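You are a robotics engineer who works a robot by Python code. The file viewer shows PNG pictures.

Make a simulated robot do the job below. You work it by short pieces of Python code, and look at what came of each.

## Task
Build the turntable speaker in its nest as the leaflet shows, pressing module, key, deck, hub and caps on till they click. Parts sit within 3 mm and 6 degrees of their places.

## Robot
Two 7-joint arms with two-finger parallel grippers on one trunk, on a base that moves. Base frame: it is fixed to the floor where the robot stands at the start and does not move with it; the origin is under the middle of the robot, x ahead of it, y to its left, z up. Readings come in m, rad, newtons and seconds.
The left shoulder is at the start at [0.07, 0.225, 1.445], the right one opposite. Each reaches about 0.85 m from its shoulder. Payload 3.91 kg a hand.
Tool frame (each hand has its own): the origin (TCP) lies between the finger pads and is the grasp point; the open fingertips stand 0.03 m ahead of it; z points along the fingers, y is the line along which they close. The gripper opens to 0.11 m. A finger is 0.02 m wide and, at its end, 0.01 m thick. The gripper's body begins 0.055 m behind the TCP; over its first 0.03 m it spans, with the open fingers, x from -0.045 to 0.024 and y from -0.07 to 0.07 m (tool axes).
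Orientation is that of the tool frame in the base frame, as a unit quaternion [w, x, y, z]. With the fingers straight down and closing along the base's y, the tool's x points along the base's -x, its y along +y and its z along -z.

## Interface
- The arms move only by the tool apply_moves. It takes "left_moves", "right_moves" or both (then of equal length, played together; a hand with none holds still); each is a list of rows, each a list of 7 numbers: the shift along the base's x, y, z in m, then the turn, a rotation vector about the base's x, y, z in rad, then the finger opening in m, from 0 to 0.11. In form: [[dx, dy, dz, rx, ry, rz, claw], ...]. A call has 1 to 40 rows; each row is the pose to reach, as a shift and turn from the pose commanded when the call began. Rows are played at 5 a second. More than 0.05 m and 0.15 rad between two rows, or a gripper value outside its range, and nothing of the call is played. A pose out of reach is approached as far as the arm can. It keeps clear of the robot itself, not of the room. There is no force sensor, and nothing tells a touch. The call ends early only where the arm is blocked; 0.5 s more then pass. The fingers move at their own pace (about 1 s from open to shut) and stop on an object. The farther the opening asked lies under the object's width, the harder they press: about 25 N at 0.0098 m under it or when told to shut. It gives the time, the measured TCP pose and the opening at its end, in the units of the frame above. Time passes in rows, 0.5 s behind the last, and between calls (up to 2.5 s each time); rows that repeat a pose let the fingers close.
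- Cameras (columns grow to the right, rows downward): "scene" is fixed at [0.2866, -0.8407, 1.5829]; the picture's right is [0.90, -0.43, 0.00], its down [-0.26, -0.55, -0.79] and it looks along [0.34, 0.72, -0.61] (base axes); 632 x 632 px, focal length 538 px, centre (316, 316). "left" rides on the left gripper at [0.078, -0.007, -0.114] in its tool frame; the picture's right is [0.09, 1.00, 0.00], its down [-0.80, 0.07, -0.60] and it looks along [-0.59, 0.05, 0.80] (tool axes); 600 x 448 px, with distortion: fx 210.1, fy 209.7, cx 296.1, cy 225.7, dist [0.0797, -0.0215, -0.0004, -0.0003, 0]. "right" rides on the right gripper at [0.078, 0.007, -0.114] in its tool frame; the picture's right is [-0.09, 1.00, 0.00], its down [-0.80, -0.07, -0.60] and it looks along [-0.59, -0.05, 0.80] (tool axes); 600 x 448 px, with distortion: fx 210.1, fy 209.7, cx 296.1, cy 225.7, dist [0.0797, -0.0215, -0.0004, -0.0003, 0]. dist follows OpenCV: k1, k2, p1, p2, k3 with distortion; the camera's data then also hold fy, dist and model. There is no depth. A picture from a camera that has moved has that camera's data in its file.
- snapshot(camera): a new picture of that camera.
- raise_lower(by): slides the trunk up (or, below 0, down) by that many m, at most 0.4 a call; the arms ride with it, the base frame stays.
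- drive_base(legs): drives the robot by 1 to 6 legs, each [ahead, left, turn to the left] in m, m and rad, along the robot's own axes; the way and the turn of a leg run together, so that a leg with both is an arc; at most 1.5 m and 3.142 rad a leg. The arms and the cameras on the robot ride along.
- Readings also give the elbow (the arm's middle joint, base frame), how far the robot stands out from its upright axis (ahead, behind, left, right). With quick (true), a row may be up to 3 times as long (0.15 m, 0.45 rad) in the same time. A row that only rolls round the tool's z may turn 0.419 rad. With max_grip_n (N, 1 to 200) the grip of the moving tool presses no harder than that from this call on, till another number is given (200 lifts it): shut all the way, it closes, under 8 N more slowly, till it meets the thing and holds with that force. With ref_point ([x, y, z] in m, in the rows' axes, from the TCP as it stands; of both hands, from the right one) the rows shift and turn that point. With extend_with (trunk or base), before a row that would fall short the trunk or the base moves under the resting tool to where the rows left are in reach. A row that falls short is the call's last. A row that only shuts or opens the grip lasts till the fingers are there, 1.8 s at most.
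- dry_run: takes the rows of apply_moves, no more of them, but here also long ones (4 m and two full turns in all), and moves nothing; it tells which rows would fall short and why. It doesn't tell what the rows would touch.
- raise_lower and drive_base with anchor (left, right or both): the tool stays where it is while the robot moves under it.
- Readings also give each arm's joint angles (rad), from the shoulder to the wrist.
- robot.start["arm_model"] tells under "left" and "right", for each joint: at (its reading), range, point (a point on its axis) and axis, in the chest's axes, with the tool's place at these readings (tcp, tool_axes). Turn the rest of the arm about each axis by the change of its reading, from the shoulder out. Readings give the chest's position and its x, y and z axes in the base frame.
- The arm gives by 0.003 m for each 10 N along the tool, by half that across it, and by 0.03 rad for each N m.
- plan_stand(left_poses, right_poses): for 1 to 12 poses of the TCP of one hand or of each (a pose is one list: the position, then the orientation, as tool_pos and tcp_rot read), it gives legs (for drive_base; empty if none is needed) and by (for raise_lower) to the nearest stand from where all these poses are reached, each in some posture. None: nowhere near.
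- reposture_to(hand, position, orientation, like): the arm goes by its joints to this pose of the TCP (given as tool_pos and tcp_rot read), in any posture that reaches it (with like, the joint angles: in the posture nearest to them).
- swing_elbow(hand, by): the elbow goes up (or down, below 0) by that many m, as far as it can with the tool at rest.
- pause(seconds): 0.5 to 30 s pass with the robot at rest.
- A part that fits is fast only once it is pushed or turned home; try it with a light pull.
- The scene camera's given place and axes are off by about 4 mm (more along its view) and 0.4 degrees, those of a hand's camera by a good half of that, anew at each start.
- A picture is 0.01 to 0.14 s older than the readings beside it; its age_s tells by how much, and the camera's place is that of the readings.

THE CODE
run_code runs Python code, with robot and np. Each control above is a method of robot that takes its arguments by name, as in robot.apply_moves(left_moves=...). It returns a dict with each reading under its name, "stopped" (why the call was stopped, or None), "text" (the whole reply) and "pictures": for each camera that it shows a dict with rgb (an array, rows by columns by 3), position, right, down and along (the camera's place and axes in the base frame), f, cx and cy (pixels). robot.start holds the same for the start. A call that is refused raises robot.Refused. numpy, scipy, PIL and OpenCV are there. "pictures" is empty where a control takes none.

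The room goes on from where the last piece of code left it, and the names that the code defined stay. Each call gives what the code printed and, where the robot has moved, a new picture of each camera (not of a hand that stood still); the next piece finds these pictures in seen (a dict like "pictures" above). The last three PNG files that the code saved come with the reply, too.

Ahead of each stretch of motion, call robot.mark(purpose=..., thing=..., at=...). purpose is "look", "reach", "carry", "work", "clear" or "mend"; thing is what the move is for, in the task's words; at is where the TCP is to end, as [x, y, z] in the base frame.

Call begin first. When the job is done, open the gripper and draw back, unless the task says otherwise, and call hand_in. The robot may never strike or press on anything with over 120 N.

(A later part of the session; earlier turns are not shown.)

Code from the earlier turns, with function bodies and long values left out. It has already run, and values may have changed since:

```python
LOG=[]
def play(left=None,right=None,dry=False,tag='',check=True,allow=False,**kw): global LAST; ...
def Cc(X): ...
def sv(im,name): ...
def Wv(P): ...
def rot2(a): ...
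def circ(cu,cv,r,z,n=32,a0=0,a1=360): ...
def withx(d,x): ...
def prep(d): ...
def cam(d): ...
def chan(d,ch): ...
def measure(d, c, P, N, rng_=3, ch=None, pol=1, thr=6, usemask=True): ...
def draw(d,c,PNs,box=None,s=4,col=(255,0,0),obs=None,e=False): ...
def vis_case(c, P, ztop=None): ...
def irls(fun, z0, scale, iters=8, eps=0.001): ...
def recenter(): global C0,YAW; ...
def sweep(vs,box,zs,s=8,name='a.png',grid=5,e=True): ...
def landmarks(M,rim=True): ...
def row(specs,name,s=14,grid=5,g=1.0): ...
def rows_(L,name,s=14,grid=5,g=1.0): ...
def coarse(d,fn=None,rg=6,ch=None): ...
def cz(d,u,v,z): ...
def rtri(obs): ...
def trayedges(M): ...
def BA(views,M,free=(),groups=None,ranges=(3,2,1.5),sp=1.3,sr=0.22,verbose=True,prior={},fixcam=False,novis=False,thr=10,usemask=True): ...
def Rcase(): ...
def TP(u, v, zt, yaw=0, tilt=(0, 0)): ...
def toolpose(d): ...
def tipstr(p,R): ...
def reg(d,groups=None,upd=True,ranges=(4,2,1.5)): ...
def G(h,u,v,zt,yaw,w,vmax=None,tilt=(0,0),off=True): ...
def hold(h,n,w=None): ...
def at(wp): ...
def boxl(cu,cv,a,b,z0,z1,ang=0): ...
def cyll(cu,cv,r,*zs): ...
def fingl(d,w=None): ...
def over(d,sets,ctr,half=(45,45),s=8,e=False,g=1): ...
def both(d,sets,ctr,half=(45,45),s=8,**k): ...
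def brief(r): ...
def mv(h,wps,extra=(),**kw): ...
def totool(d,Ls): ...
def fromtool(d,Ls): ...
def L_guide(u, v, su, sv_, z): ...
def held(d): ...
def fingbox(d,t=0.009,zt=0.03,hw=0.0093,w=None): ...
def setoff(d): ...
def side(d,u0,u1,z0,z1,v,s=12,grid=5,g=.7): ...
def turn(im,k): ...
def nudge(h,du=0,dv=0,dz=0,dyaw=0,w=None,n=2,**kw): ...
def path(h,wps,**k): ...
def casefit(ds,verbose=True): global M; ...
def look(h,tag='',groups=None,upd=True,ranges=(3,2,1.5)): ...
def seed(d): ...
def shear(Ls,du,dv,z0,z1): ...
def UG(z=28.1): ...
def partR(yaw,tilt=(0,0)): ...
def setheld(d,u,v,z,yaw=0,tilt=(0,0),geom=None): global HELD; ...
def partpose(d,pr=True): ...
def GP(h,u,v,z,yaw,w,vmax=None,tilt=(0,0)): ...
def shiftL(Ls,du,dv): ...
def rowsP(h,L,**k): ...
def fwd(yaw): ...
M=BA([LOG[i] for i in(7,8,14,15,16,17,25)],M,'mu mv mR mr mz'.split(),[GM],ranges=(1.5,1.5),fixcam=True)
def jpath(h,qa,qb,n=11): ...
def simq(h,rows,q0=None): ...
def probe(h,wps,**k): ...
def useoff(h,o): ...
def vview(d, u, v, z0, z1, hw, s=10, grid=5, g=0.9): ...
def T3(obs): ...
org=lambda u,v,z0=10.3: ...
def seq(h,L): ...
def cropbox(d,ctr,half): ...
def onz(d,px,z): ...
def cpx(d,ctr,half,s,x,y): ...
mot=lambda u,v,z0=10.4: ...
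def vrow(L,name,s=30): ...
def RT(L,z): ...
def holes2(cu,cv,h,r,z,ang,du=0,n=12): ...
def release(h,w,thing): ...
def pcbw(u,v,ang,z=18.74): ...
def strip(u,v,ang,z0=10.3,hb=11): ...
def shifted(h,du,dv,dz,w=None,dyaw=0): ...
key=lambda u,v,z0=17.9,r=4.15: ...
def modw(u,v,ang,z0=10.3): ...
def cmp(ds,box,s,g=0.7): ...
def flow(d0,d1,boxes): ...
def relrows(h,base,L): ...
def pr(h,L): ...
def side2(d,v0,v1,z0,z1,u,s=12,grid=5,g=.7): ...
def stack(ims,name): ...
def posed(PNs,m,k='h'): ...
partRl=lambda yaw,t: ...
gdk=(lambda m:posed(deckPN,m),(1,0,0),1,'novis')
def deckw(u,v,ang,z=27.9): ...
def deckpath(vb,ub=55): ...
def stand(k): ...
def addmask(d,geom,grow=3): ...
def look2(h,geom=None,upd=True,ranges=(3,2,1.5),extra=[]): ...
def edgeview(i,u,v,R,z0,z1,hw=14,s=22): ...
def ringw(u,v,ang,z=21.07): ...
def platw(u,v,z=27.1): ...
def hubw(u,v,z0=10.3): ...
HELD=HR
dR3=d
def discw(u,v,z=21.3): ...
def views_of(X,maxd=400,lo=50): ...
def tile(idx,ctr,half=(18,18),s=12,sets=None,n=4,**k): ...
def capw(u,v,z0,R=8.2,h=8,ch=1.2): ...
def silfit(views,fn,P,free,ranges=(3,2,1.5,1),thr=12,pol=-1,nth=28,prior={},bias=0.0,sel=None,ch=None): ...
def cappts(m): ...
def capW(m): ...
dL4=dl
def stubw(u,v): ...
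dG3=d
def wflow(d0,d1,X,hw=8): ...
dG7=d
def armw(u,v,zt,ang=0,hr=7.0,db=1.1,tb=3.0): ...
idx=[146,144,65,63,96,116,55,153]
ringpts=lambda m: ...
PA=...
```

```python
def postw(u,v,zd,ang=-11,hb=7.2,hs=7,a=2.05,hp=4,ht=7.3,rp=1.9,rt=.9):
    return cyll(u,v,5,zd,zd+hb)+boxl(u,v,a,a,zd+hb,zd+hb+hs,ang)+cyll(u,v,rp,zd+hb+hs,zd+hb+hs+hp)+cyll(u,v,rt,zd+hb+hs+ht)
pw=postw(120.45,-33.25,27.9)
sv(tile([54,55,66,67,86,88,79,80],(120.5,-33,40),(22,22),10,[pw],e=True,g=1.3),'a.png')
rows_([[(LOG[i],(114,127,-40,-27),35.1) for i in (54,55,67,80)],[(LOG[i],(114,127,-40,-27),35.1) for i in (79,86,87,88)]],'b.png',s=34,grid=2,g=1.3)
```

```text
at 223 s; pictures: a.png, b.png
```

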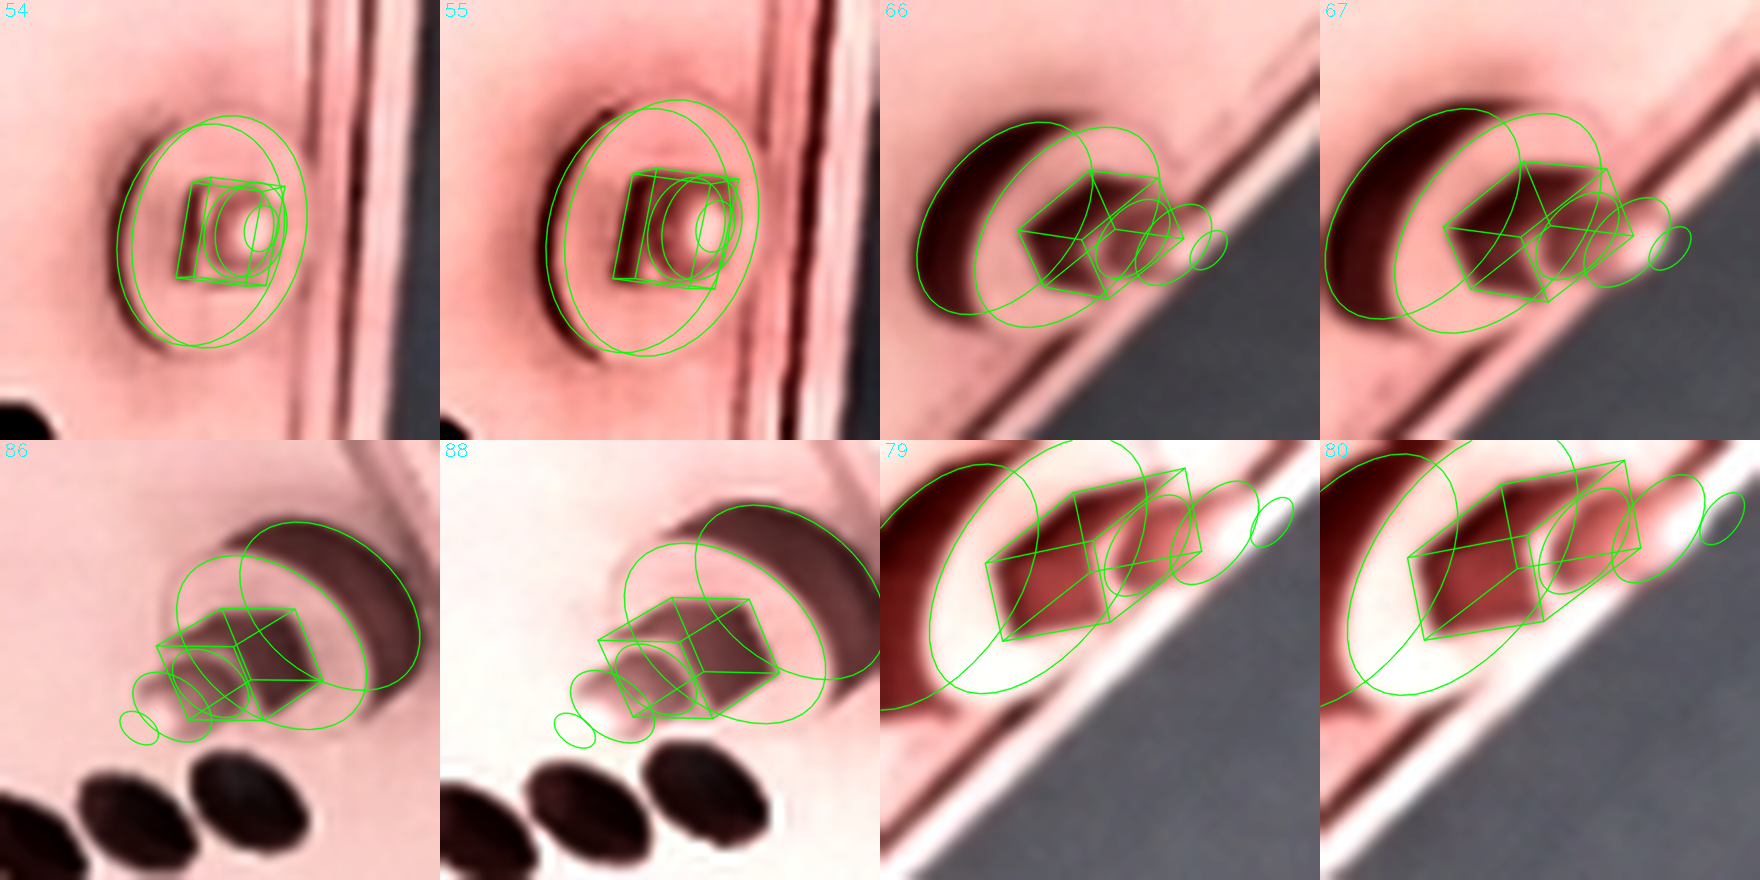

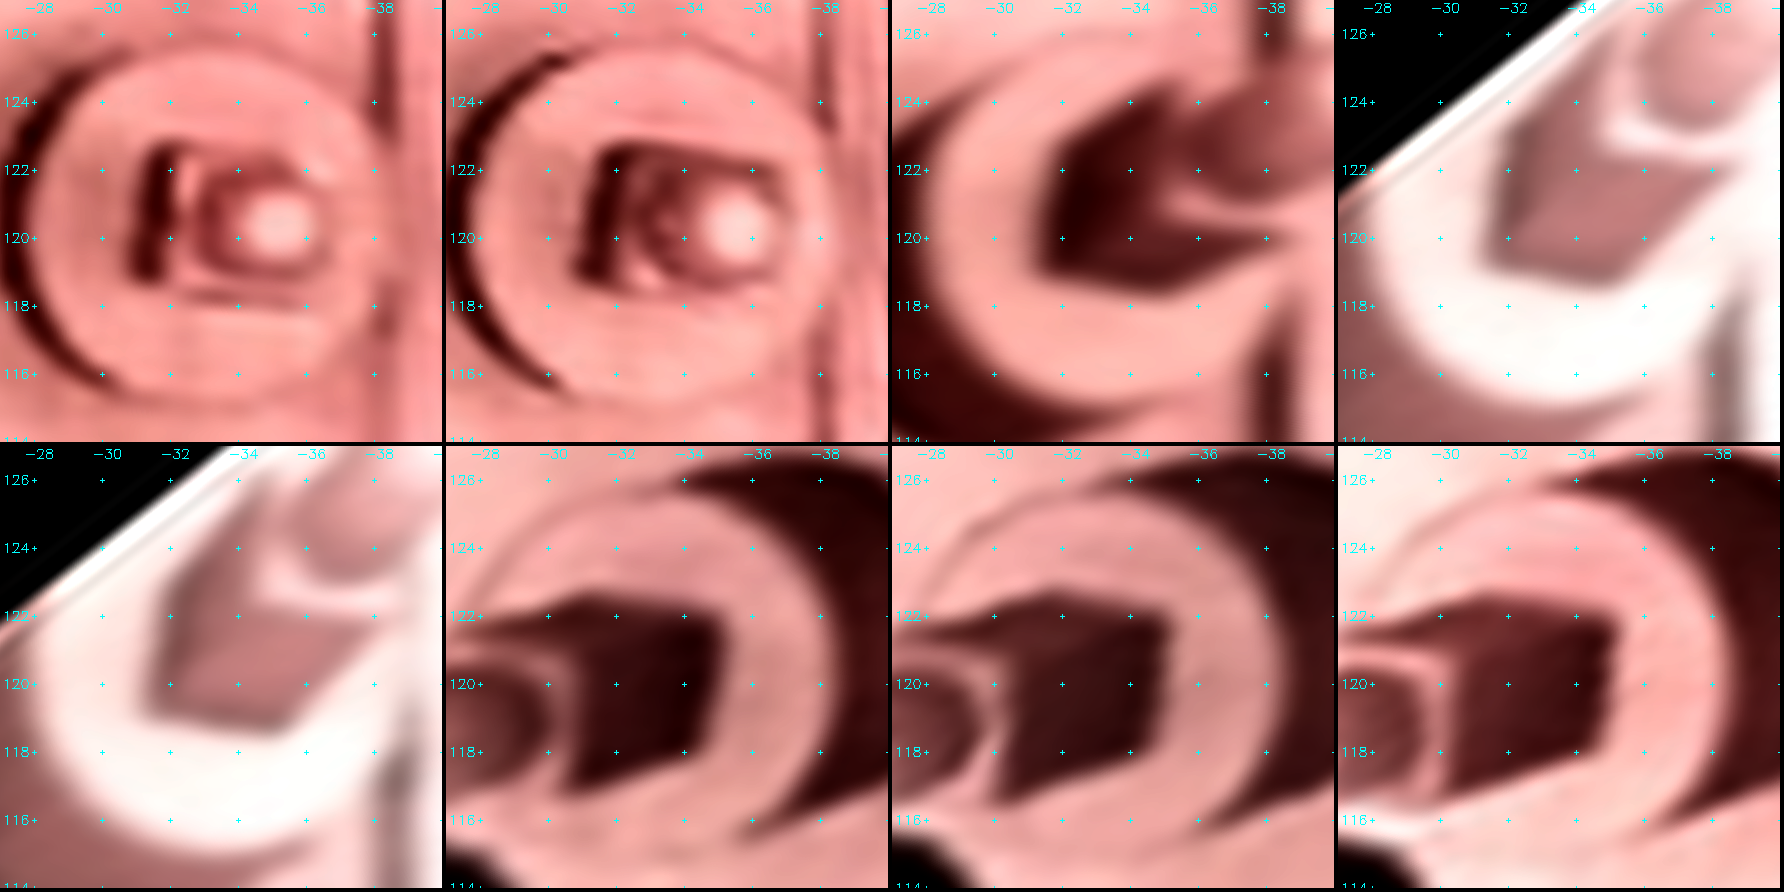

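```python
def postw(u,v,zd,ang=-10,hb=7.0,hs=6.6,a=2.02,hp=3.6,ht=6.1,rp=1.7,rt=.9):
    return cyll(u,v,5.25,zd,zd+hb)+boxl(u,v,a,a,zd+hb,zd+hb+hs,ang)+cyll(u,v,rp,zd+hb+hs,zd+hb+hs+hp)+cyll(u,v,rt,zd+hb+hs+ht)
useoff('right',[0,-0.4,-2.3])
w1=seq('right',[(15.6,3.9,74,172,24,12),(19,-15,86,160,23),(34,-115,76,108,21),(39.86,-149.3,48,90,20),(39.86,-149.3,30.5,90,20,20)])
Rr=path('right',w1,blend=0.4)
for r in Rr: print(tipstr(r[0],r[1]),round(r[2]*1000,1))
play(right=Rr,dry=True)
robot.mark(purpose='reach',thing='tone arm',at=at(Rr[-1]))
play(right=Rr)
CASEM=deckw(-0.6,0.4,0,50)+platw(15.4,4,59)
d=look2('right',extra=CASEM);dA=d
AW=armw(PA['u'],PA['v'],PA['z'])
sv(both(d,[AW,fingl(d)],(40,-140,25),(36,50),9),'a.png')
dl=look2('left',extra=CASEM);dL5=dl
sv(both(dl,[capw(15.6,3.95,59.4,8,7.9),platw(15.4,4,59),postw(-29.3,-30,49.9)],(0,-5,62),(62,62),6),'b.png')
```

```text
tip [16.01  4.1  68.53] yaw 172.28 tilt(u,v) 0.08 0.11 24.0
tip [16.31  0.53 77.93] yaw 169.93 tilt(u,v) 0.10 0.10 23.8
tip [18.13 -9.83 84.94] yaw 163.40 tilt(u,v) 0.10 0.09 23.3
tip [ 20.13 -22.18  87.39] yaw 156.40 tilt(u,v) 0.10 0.09 22.8
tip [ 22.11 -35.32  86.23] yaw 149.54 tilt(u,v) 0.10 0.09 22.6
tip [ 24.13 -48.78  84.88] yaw 142.54 tilt(u,v) 0.10 0.09 22.3
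tip [ 26.15 -62.25  83.54] yaw 135.54 tilt(u,v) 0.10 0.09 22.0
tip [ 28.17 -75.71  82.19] yaw 128.54 tilt(u,v) 0.10 0.09 21.8
tip [ 30.19 -89.17  80.84] yaw 121.54 tilt(u,v) 0.10 0.09 21.5
tip [  32.21 -102.64   79.47] yaw 114.54 tilt(u,v) 0.10 0.09 21.2
tip [  34.29 -116.08   75.94] yaw 107.54 tilt(u,v) 0.10 0.09 21.0
tip [  36.53 -129.43   66.19] yaw 100.53 tilt(u,v) 0.10 0.09 20.6
tip [  38.74 -142.37   55.06] yaw 93.74 tilt(u,v) 0.10 0.09 20.2
tip [  39.81 -148.6    41.06] yaw 90.48 tilt(u,v) 0.10 0.09 20.0
tip [  39.86 -148.9    32.8 ] yaw 90.32 tilt(u,v) 0.10 0.09 20.0
15 rows; every row is in reach
15 rows t=226.3 stopped=None
 left err mm [ 0.5 -3.4 -0.5] deg [ 0.1  0.1 -0.1] w 30.6 q [ 1.6   0.62 -2.16  1.74 -1.   -0.08 -0.31]
 right err mm [ 1.9 -1.8  0.4] deg [-0.2  0.3 -0.2] w 19.8 q [ 0.2  -0.02 -0.15  1.45  0.15 -1.66 -1.67]
155 right [ 1.13  0.13 -2.1  -0.07 -0.08 -0.04] n 85 inl 72 med 0.18
  true tip [  40.17 -148.39   30.52] yaw 90.12 tilt(u,v) -0.11 0.33 sd [0.34 0.37 0.19]
  cmd  tip [  39.86 -148.9    32.8 ] yaw 90.32 tilt(u,v) 0.10 0.09 w 19.8
156 left [-0.69 -1.49 -2.3   0.2   0.13 -0.06] n 205 inl 188 med 0.13
  true tip [ 10.68 203.91  81.54] yaw -176.31 tilt(u,v) 0.25 -0.37 sd [0.42 0.24 0.21]
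  cmd  tip [ 11.3  207.9   83.75] yaw -175.99 tilt(u,v) -0.14 -0.41 w 30.6
at 226 s; pictures: scene, right, a.png, b.png
```

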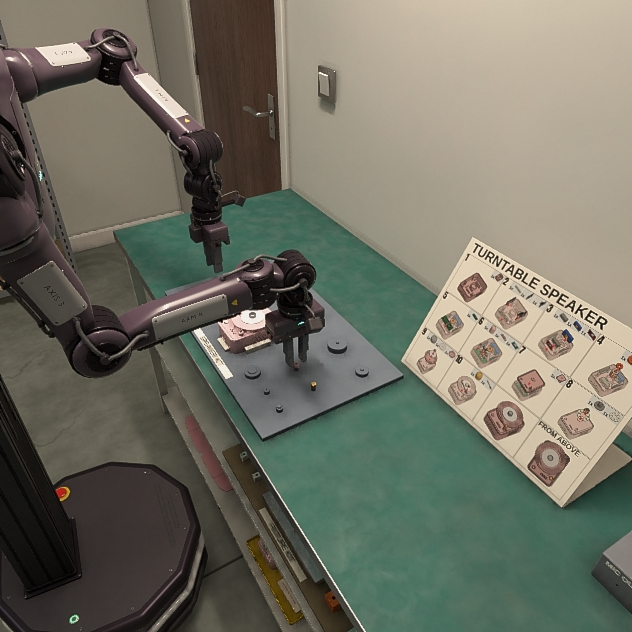

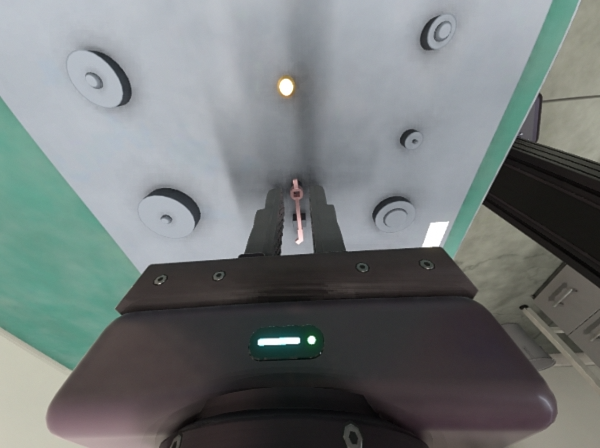

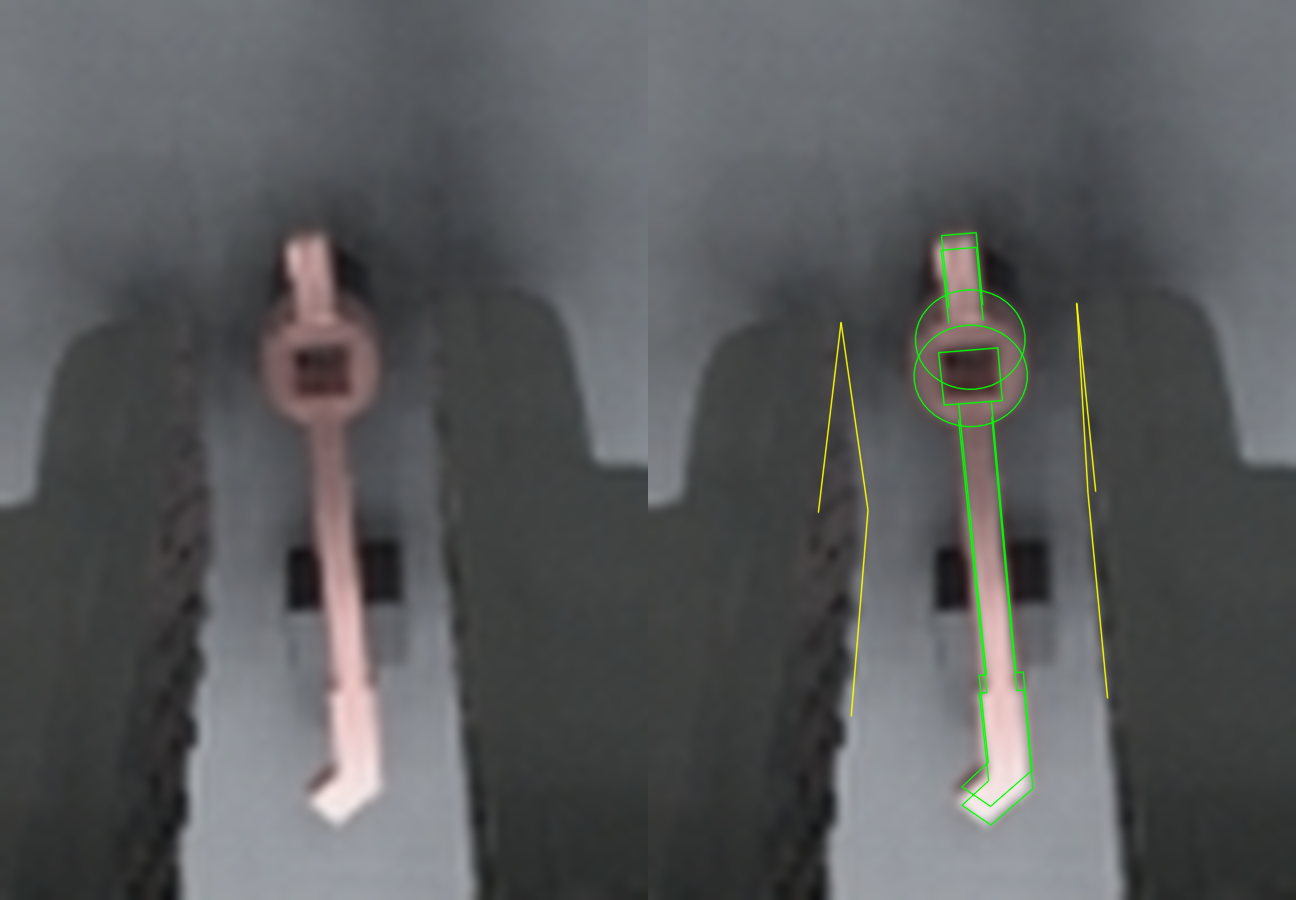

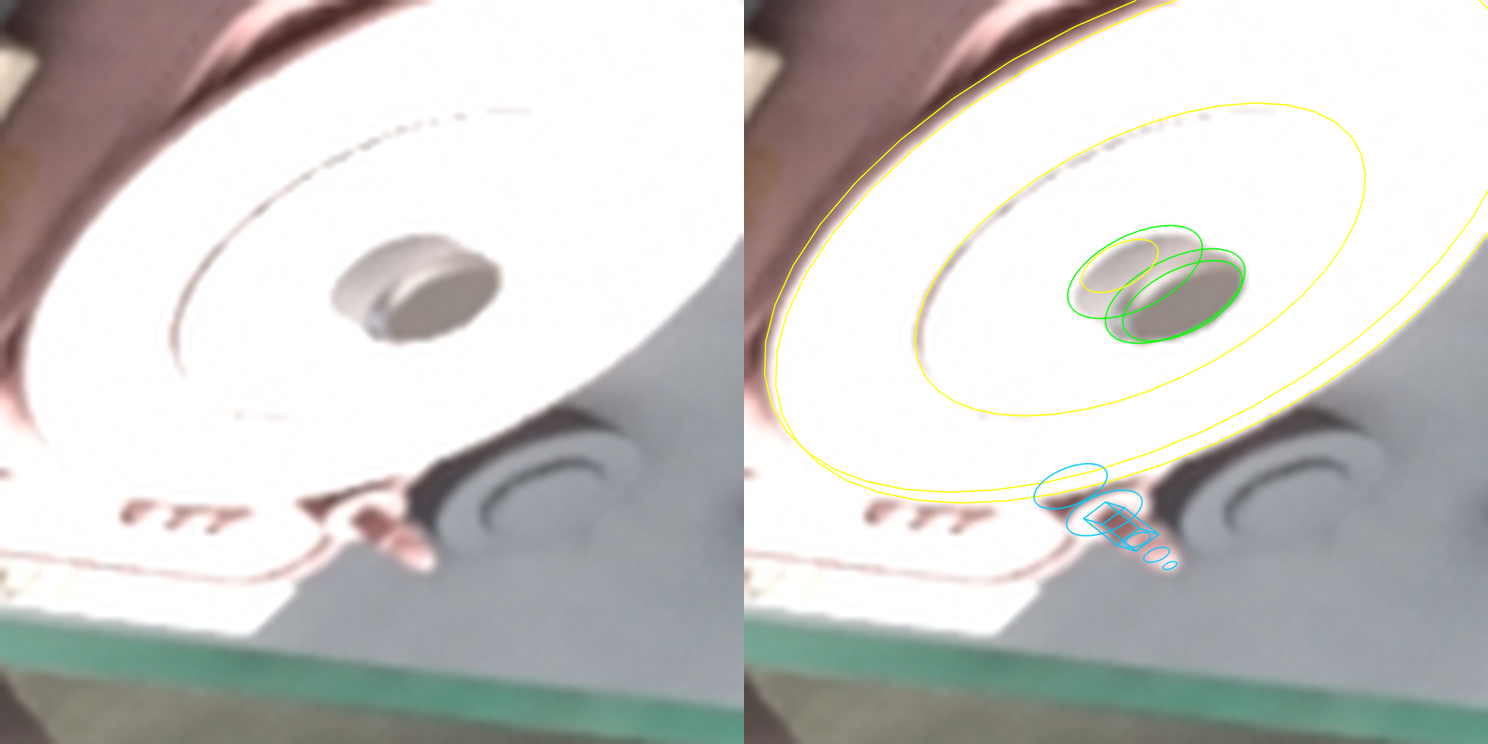

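```python
useoff('right',[0.25,0.5,-2.35])
rows=seq('right',[(39.9,-149.4,z,90,w) for z,w in((26,18),(23,16),(21.9,15),(21.9,15))]);rows.append([rows[-1][0],rows[-1][1],0.0])
robot.mark(purpose='reach',thing='tone arm',at=at(rows[-1]))
play(right=rows,max_grip_n=20)
d=look2('right',extra=CASEM);dA2=d
sv(both(d,[AW,fingl(d)],(40,-132,25),(24,42),12,e=True,g=.8),'a.png')
rows_([[(dA,(30,50,-165,-90),25)],[(dA2,(30,50,-165,-90),25)]],'b.png',s=20,grid=5,g=.8)
```

```text
5 rows t=228.0 stopped=None
 left err mm [ 0.7 -3.3 -0.6] deg [ 0.1  0.1 -0.1] w 30.6 q [ 1.6   0.62 -2.16  1.74 -1.   -0.07 -0.31]
 right err mm [ 1.  -0.8  1.5] deg [-0.2  0.2 -0.4] w 9.2 q [ 0.19 -0.02 -0.14  1.44  0.15 -1.63 -1.67]
157 right [ 0.35  1.12 -2.13  0.06 -0.03 -0.05] n 75 inl 65 med 0.17
  true tip [  40.27 -149.63   22.8 ] yaw 89.63 tilt(u,v) 0.08 -0.09 sd [0.32 0.39 0.2 ]
  cmd  tip [  39.65 -149.9    24.25] yaw 90.20 tilt(u,v) 0.21 -0.24 w 9.2
at 228 s; pictures: scene, right, a.png, b.png
```

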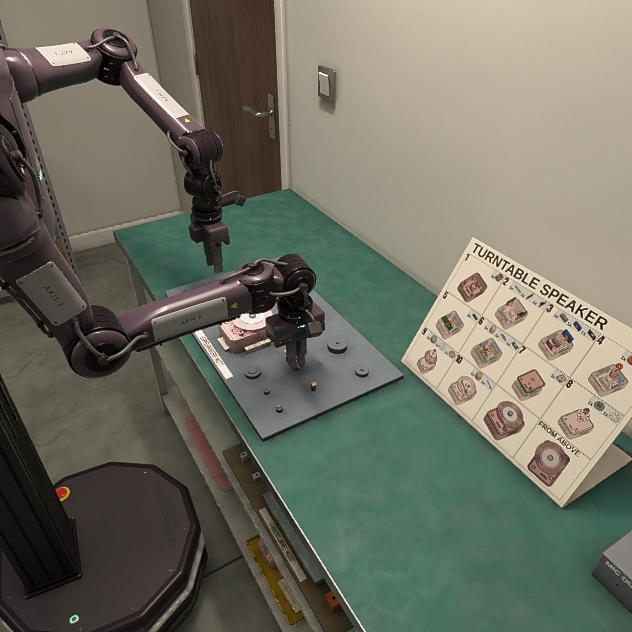

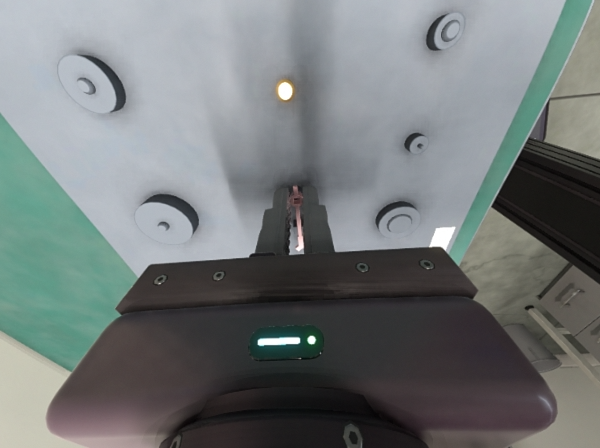

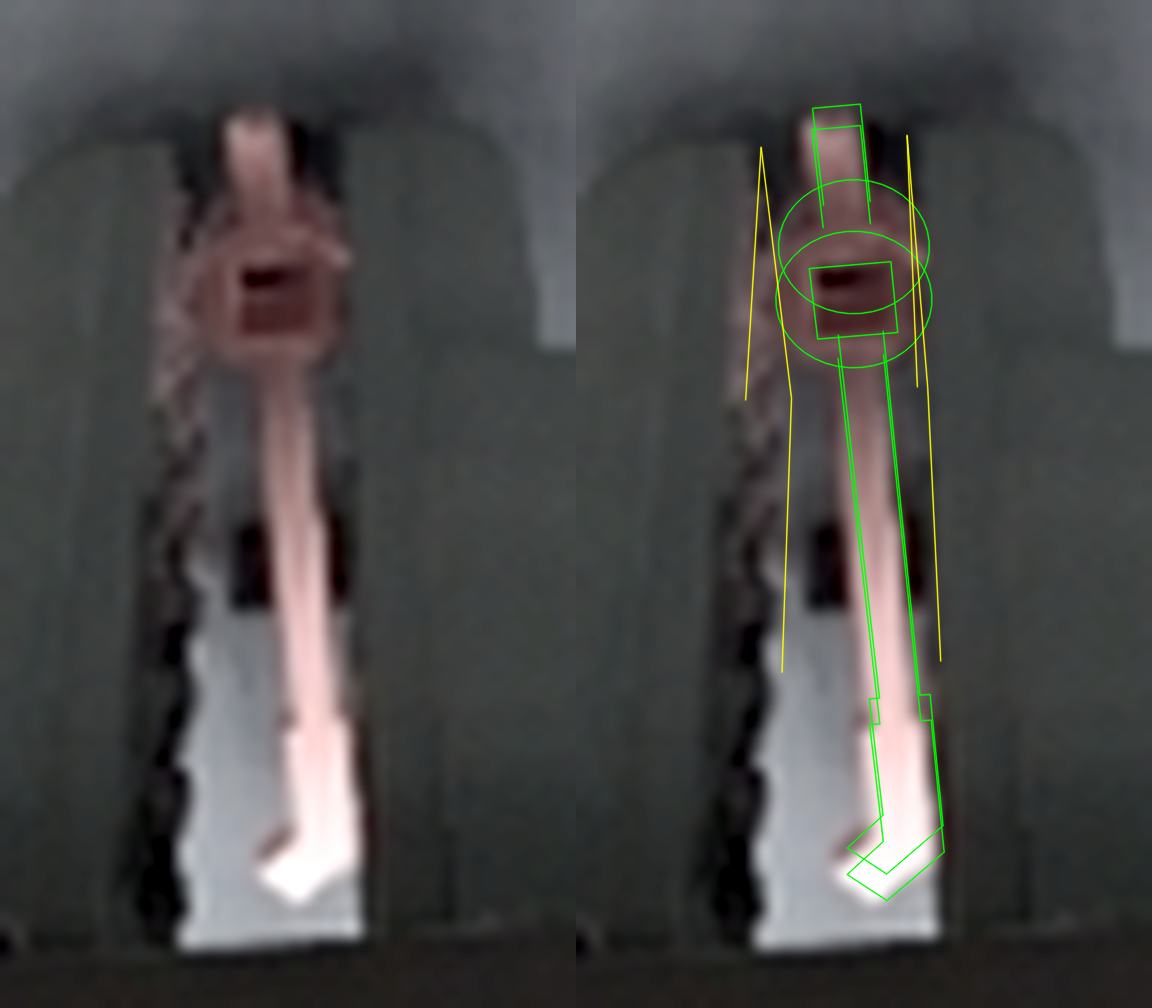

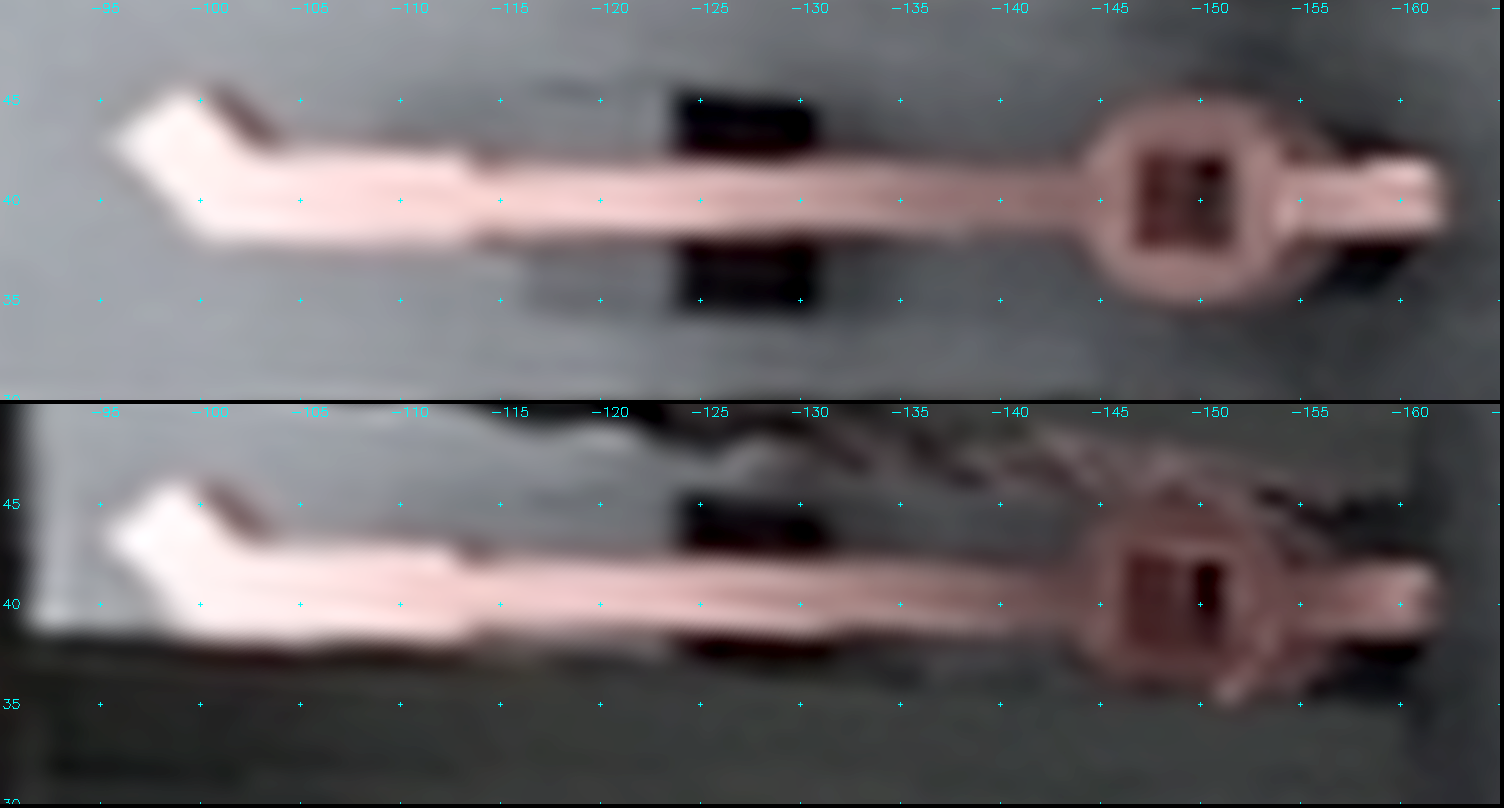

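```python
setheld(dA2,40.2,-149.25,26.3,-0.5,geom=armw(40.2,-149.25,26.3,-0.5));HA=HELD
useoff('right',[0.4,-0.1,-2.3])
w1=[shifted('right',0,0,12)+[0.010]]
w2=rowsP('right',[(32,-140,80,-2,0),(0,-85,96,-6,0),(-29,-32,94,-10.3,0),(-29.3,-30.0,80.5,-10.3,0,12)])
Rr=path('right',w1+w2,blend=0.4)
for r in Rr: print(tipstr(r[0],r[1]),round(r[2]*1000,1))
robot.mark(purpose='carry',thing='tone arm',at=at(Rr[-1]))
play(right=Rr)
d=look2('right',HA,extra=CASEM);dA3=d
partpose(d);w=held(d)
dl=look2('left',extra=CASEM+w);dL6=dl
PW=postw(-29.3,-30,49.9)
sv(both(d,[w,PW],(-27,-18,76),(30,45),11,e=True,g=.8),'a.png')
sv(both(dl,[w,PW],(-27,-18,70),(40,30),11,e=True,g=.8),'b.png')
```

```text
tip [  39.63 -149.88   28.16] yaw 90.20 tilt(u,v) 0.21 -0.24 0.0
tip [  38.08 -147.99   43.15] yaw 89.91 tilt(u,v) 0.21 -0.24 0.0
tip [  29.82 -136.4    72.99] yaw 88.56 tilt(u,v) 0.21 -0.24 0.0
tip [  12.43 -107.22   88.17] yaw 86.29 tilt(u,v) 0.20 -0.25 0.0
tip [ -7.17 -72.75  93.71] yaw 83.67 tilt(u,v) 0.20 -0.25 0.0
tip [-24.69 -40.73  91.8 ] yaw 81.10 tilt(u,v) 0.19 -0.25 0.0
tip [-29.52 -31.1   83.86] yaw 80.41 tilt(u,v) 0.19 -0.25 0.0
tip [-29.7  -30.28  79.3 ] yaw 80.40 tilt(u,v) 0.19 -0.25 0.0
8 rows t=230.7 stopped=None
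 left err mm [ 0.4 -3.1 -0.6] deg [ 0.1  0.1 -0.1] w 30.6 q [ 1.6   0.62 -2.16  1.74 -1.   -0.07 -0.31]
 right err mm [ 1.7 -0.3  1.6] deg [-0.3  0.3 -0.4] w 9.2 q [ 0.09  0.04 -0.54  1.75  0.32 -1.81 -1.28]
158 right [ 1.54 -0.36 -2.38 -0.09 -0.11 -0.05] n 203 inl 195 med 0.09
  true tip [-28.26 -29.74  78.  ] yaw 80.10 tilt(u,v) -0.13 0.15 sd [0.28 0.44 0.29]
  cmd  tip [-29.7  -30.28  79.3 ] yaw 80.40 tilt(u,v) 0.19 -0.25 w 9.2
  part at [-28.25 -29.35  81.51] yaw -10.03 tilt [-0.19  0.25]
held centre [-23.75  -9.02  78.01] min [-33.28 -41.04  74.48] max [-14.22  22.99  81.53]
159 left [-0.73 -1.38 -2.3   0.18  0.1  -0.06] n 181 inl 170 med 0.13
  true tip [ 10.64 204.15  81.42] yaw -176.31 tilt(u,v) 0.22 -0.40 sd [0.41 0.26 0.22]
  cmd  tip [ 11.3  207.9   83.75] yaw -175.99 tilt(u,v) -0.14 -0.41 w 30.6
at 231 s; pictures: scene, right, a.png, b.png
```

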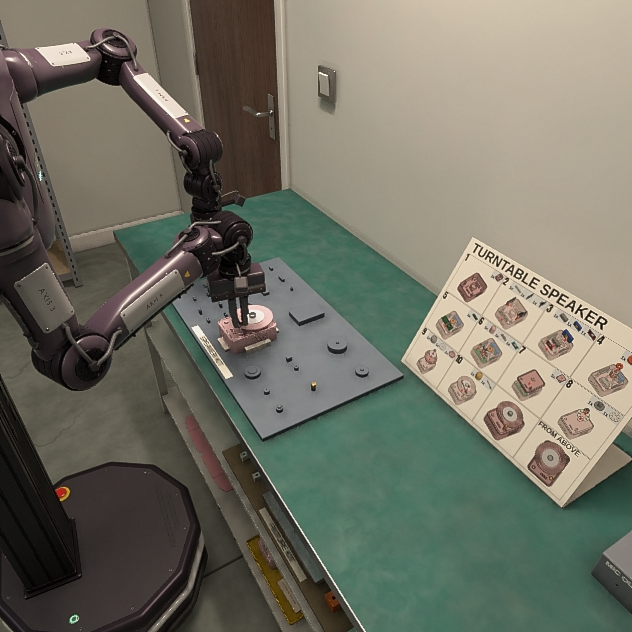

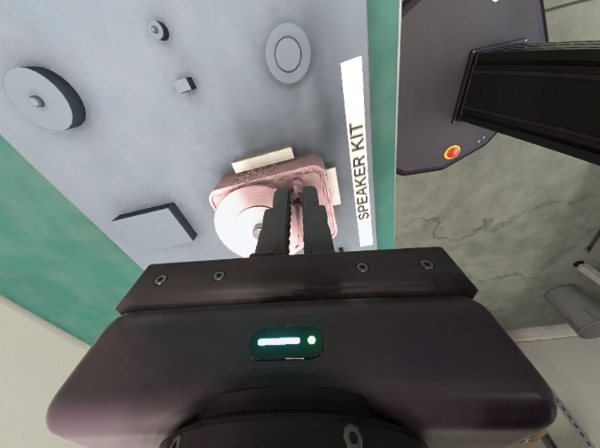

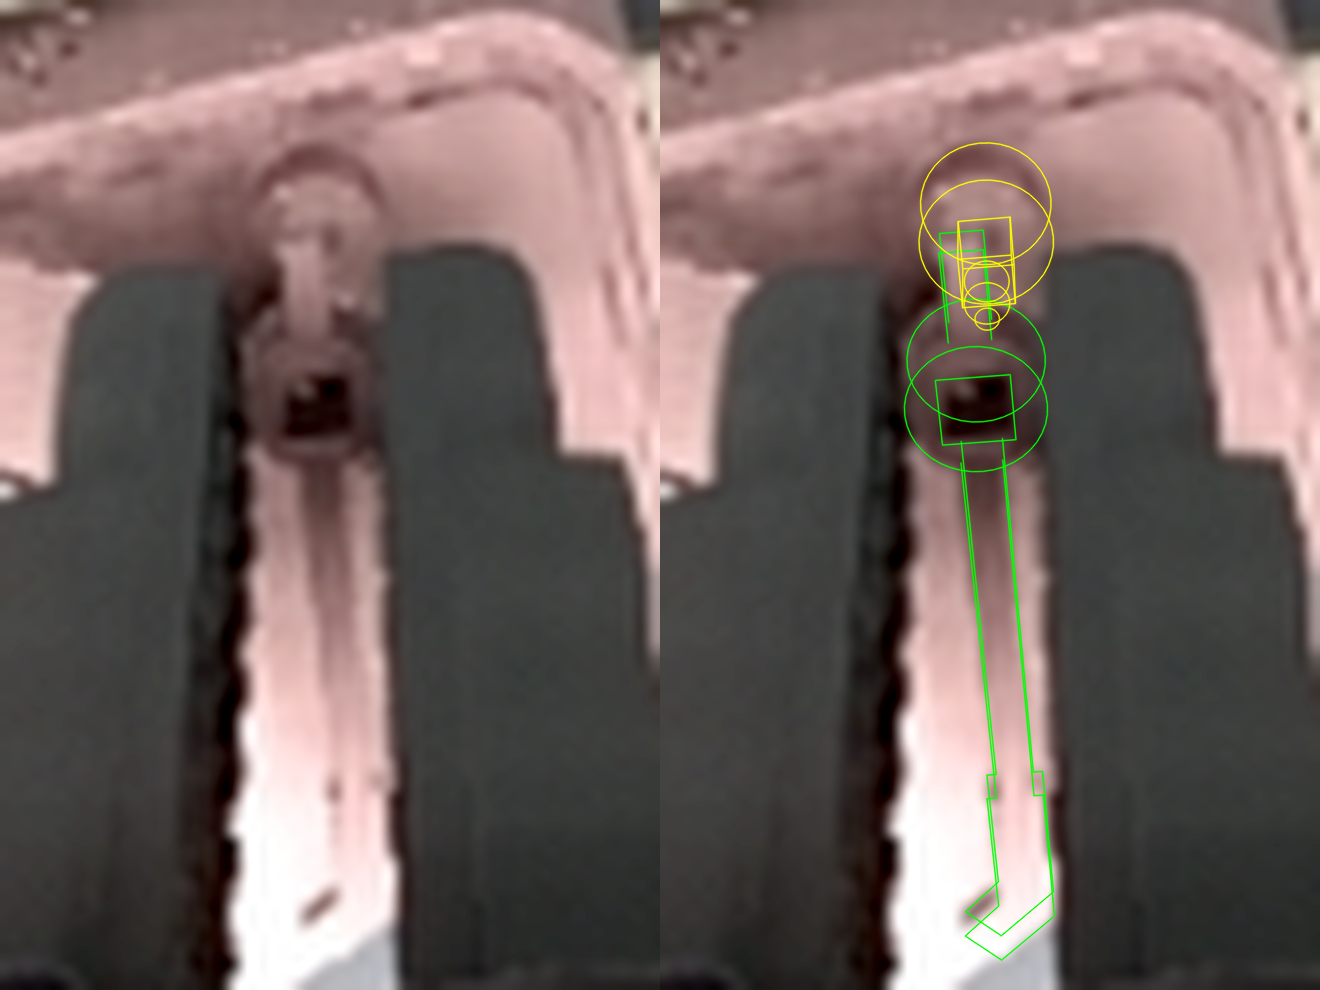

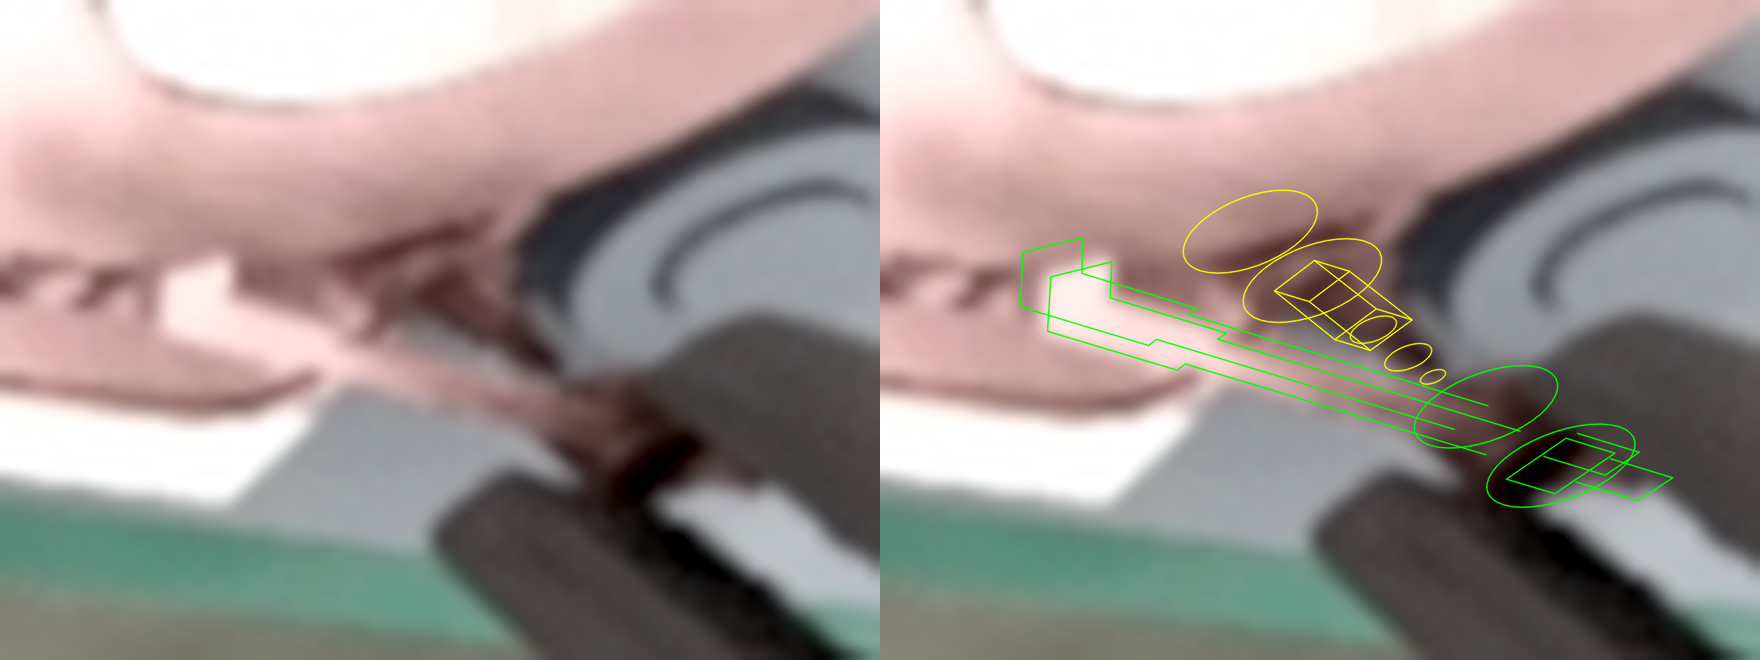

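```python
rows_([[(dA3,(-42,-16,-46,-20),49.9),(dA3,(-42,-16,-46,-20),56.9)]],'a.png',s=30,grid=2,g=1.1)
sv(both(dA3,[deckw(-0.6,0.4,0,49.9),PW,platw(15.4,4,59),capw(15.6,3.95,59.4,8,7.9)],(0,0,55),(72,55),6),'b.png')
Md=dict(M,hu=-0.6,hv=0.4,hz=49.9,ha=0)
for vs in ([dA3],[dG7],[dG3],[dR3],[dL5],[dL4],[dA3,dG7,dL5]):
    try: BA(vs,Md,['hu','hv','ha'],[gdk],fixcam=True,ranges=(2,1.5,1))
    except Exception as e: print(e)
```

```text
158 right  n 52 inl 42 med 0.09
hu=0.12(0.16) hv=0.52(0.10) ha=0.11(0.23)
153 right  n 21 inl 21 med 0.13
hu=-0.49(0.15) hv=0.61(0.18) ha=0.24(0.28)
147 right  n 31 inl 23 med 0.26
hu=-0.13(0.18) hv=0.90(0.14) ha=0.64(0.24)
135 right  n 30 inl 27 med 0.27
hu=-0.05(0.16) hv=0.41(0.14) ha=0.19(0.24)
156 left  n 25 inl 18 med 0.09
hu=-0.13(0.33) hv=0.33(0.19) ha=0.35(0.36)
145 left  n 27 inl 22 med 0.15
hu=0.07(0.27) hv=0.03(0.19) ha=0.47(0.34)
158 right  n 49 inl 44 med 0.17
153 right  n 24 inl 16 med 0.31
156 left  n 25 inl 20 med 0.24
hu=-0.12(0.12) hv=0.50(0.08) ha=0.14(0.16)
at 231 s; pictures: a.png, b.png
```

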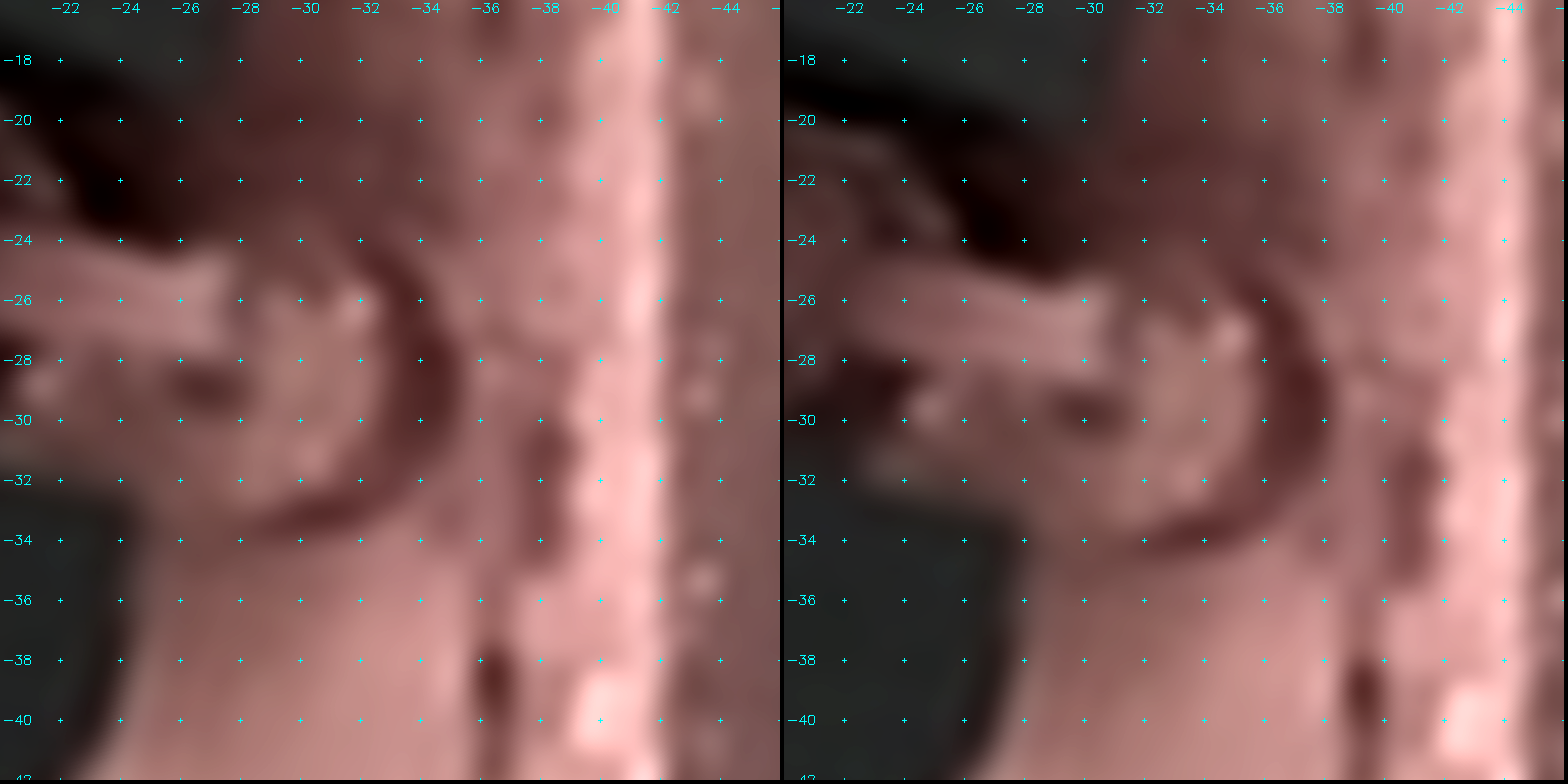

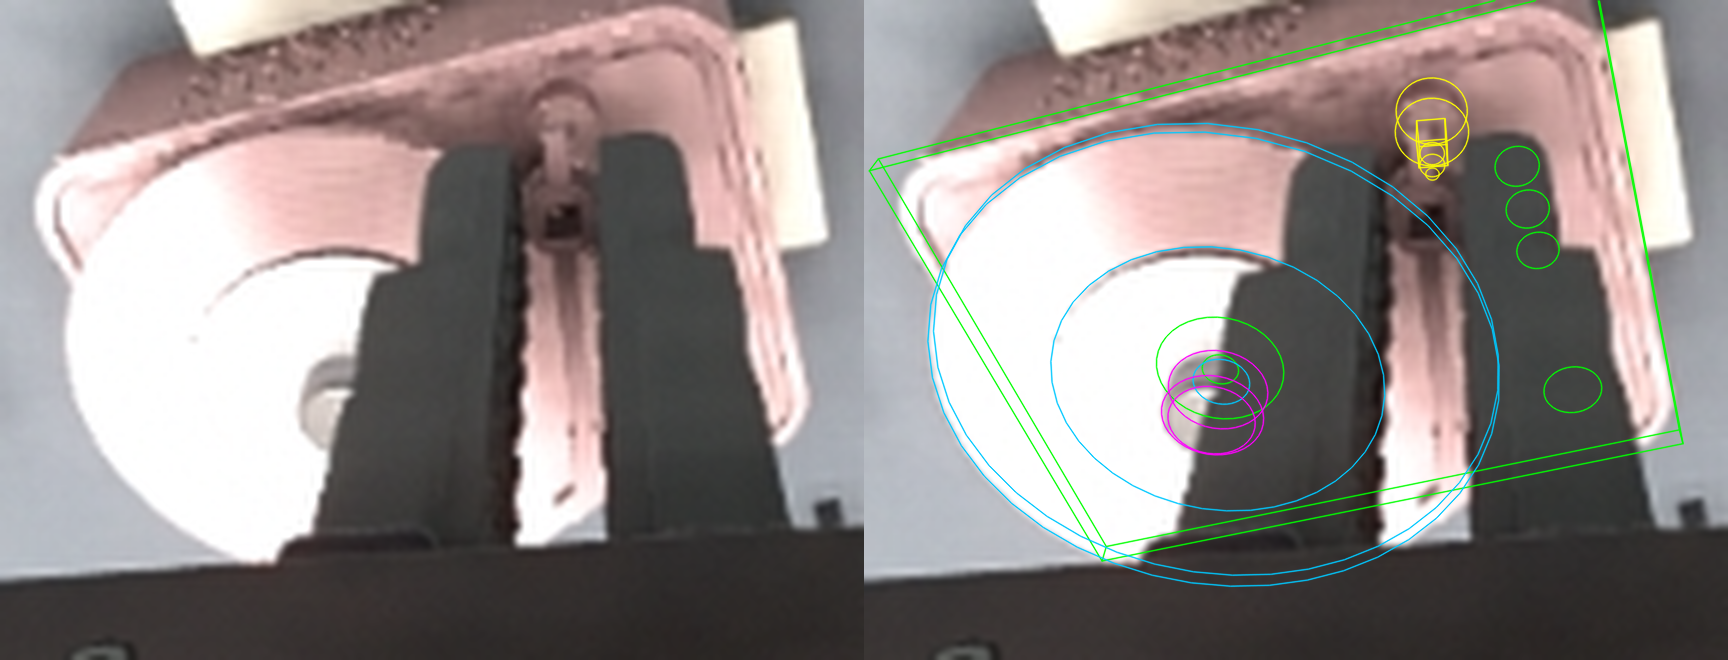

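```python
useoff('right',[0.95,0.35,-1.7])
rows=rowsP('right',[(-28.55,-29.9,z,-10.2,0) for z in (78.5,76,73.8,72,70.4,68.8)])
robot.mark(purpose='carry',thing='tone arm',at=at(rows[-1]))
play(right=rows)
d=look2('right',HA,extra=CASEM);dA4=d
partpose(d);w=held(d)
dl=look2('left',extra=CASEM+w);dL7=dl
PW=postw(-28.8,-30.1,49.9)
sv(both(d,[w,PW],(-27,-18,66),(30,45),11,e=True,g=.8),'a.png')
sv(both(dl,[w,PW],(-27,-18,64),(40,30),11,e=True,g=.8),'b.png')
sv(cmp([dA3,dA4],(280,175,315,260),12),'c.png')
```

```text
6 rows t=232.6 stopped=None
 left err mm [ 0.5 -3.1 -0.6] deg [ 0.1  0.1 -0.1] w 30.6 q [ 1.6   0.62 -2.16  1.74 -1.   -0.07 -0.31]
 right err mm [ 1.7 -0.9  1.4] deg [-0.4  0.1 -0.1] w 9.2 q [ 0.07  0.04 -0.53  1.73  0.32 -1.77 -1.28]
160 right [ 1.07  0.69 -1.78 -0.07 -0.04 -0.09] n 195 inl 190 med 0.15
  true tip [-28.9  -30.25  65.55] yaw 80.11 tilt(u,v) -0.06 -0.30 sd [0.27 0.45 0.27]
  cmd  tip [-29.5  -30.63  67.  ] yaw 80.23 tilt(u,v) 0.39 -0.51 w 9.2
  part at [-28.92 -29.86  69.05] yaw -10.02 tilt [-0.13 -0.19]
held centre [-24.4   -9.53  65.55] min [-33.92 -41.55  62.03] max [-14.88  22.49  69.07]
161 left [-0.84 -1.41 -2.33  0.18  0.09 -0.04] n 181 inl 166 med 0.10
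  true tip [ 10.67 204.18  81.38] yaw -176.29 tilt(u,v) 0.21 -0.41 sd [0.42 0.26 0.22]
  cmd  tip [ 11.3  207.9   83.75] yaw -175.99 tilt(u,v) -0.14 -0.41 w 30.6
at 233 s; pictures: scene, right, a.png, b.png, c.png
```

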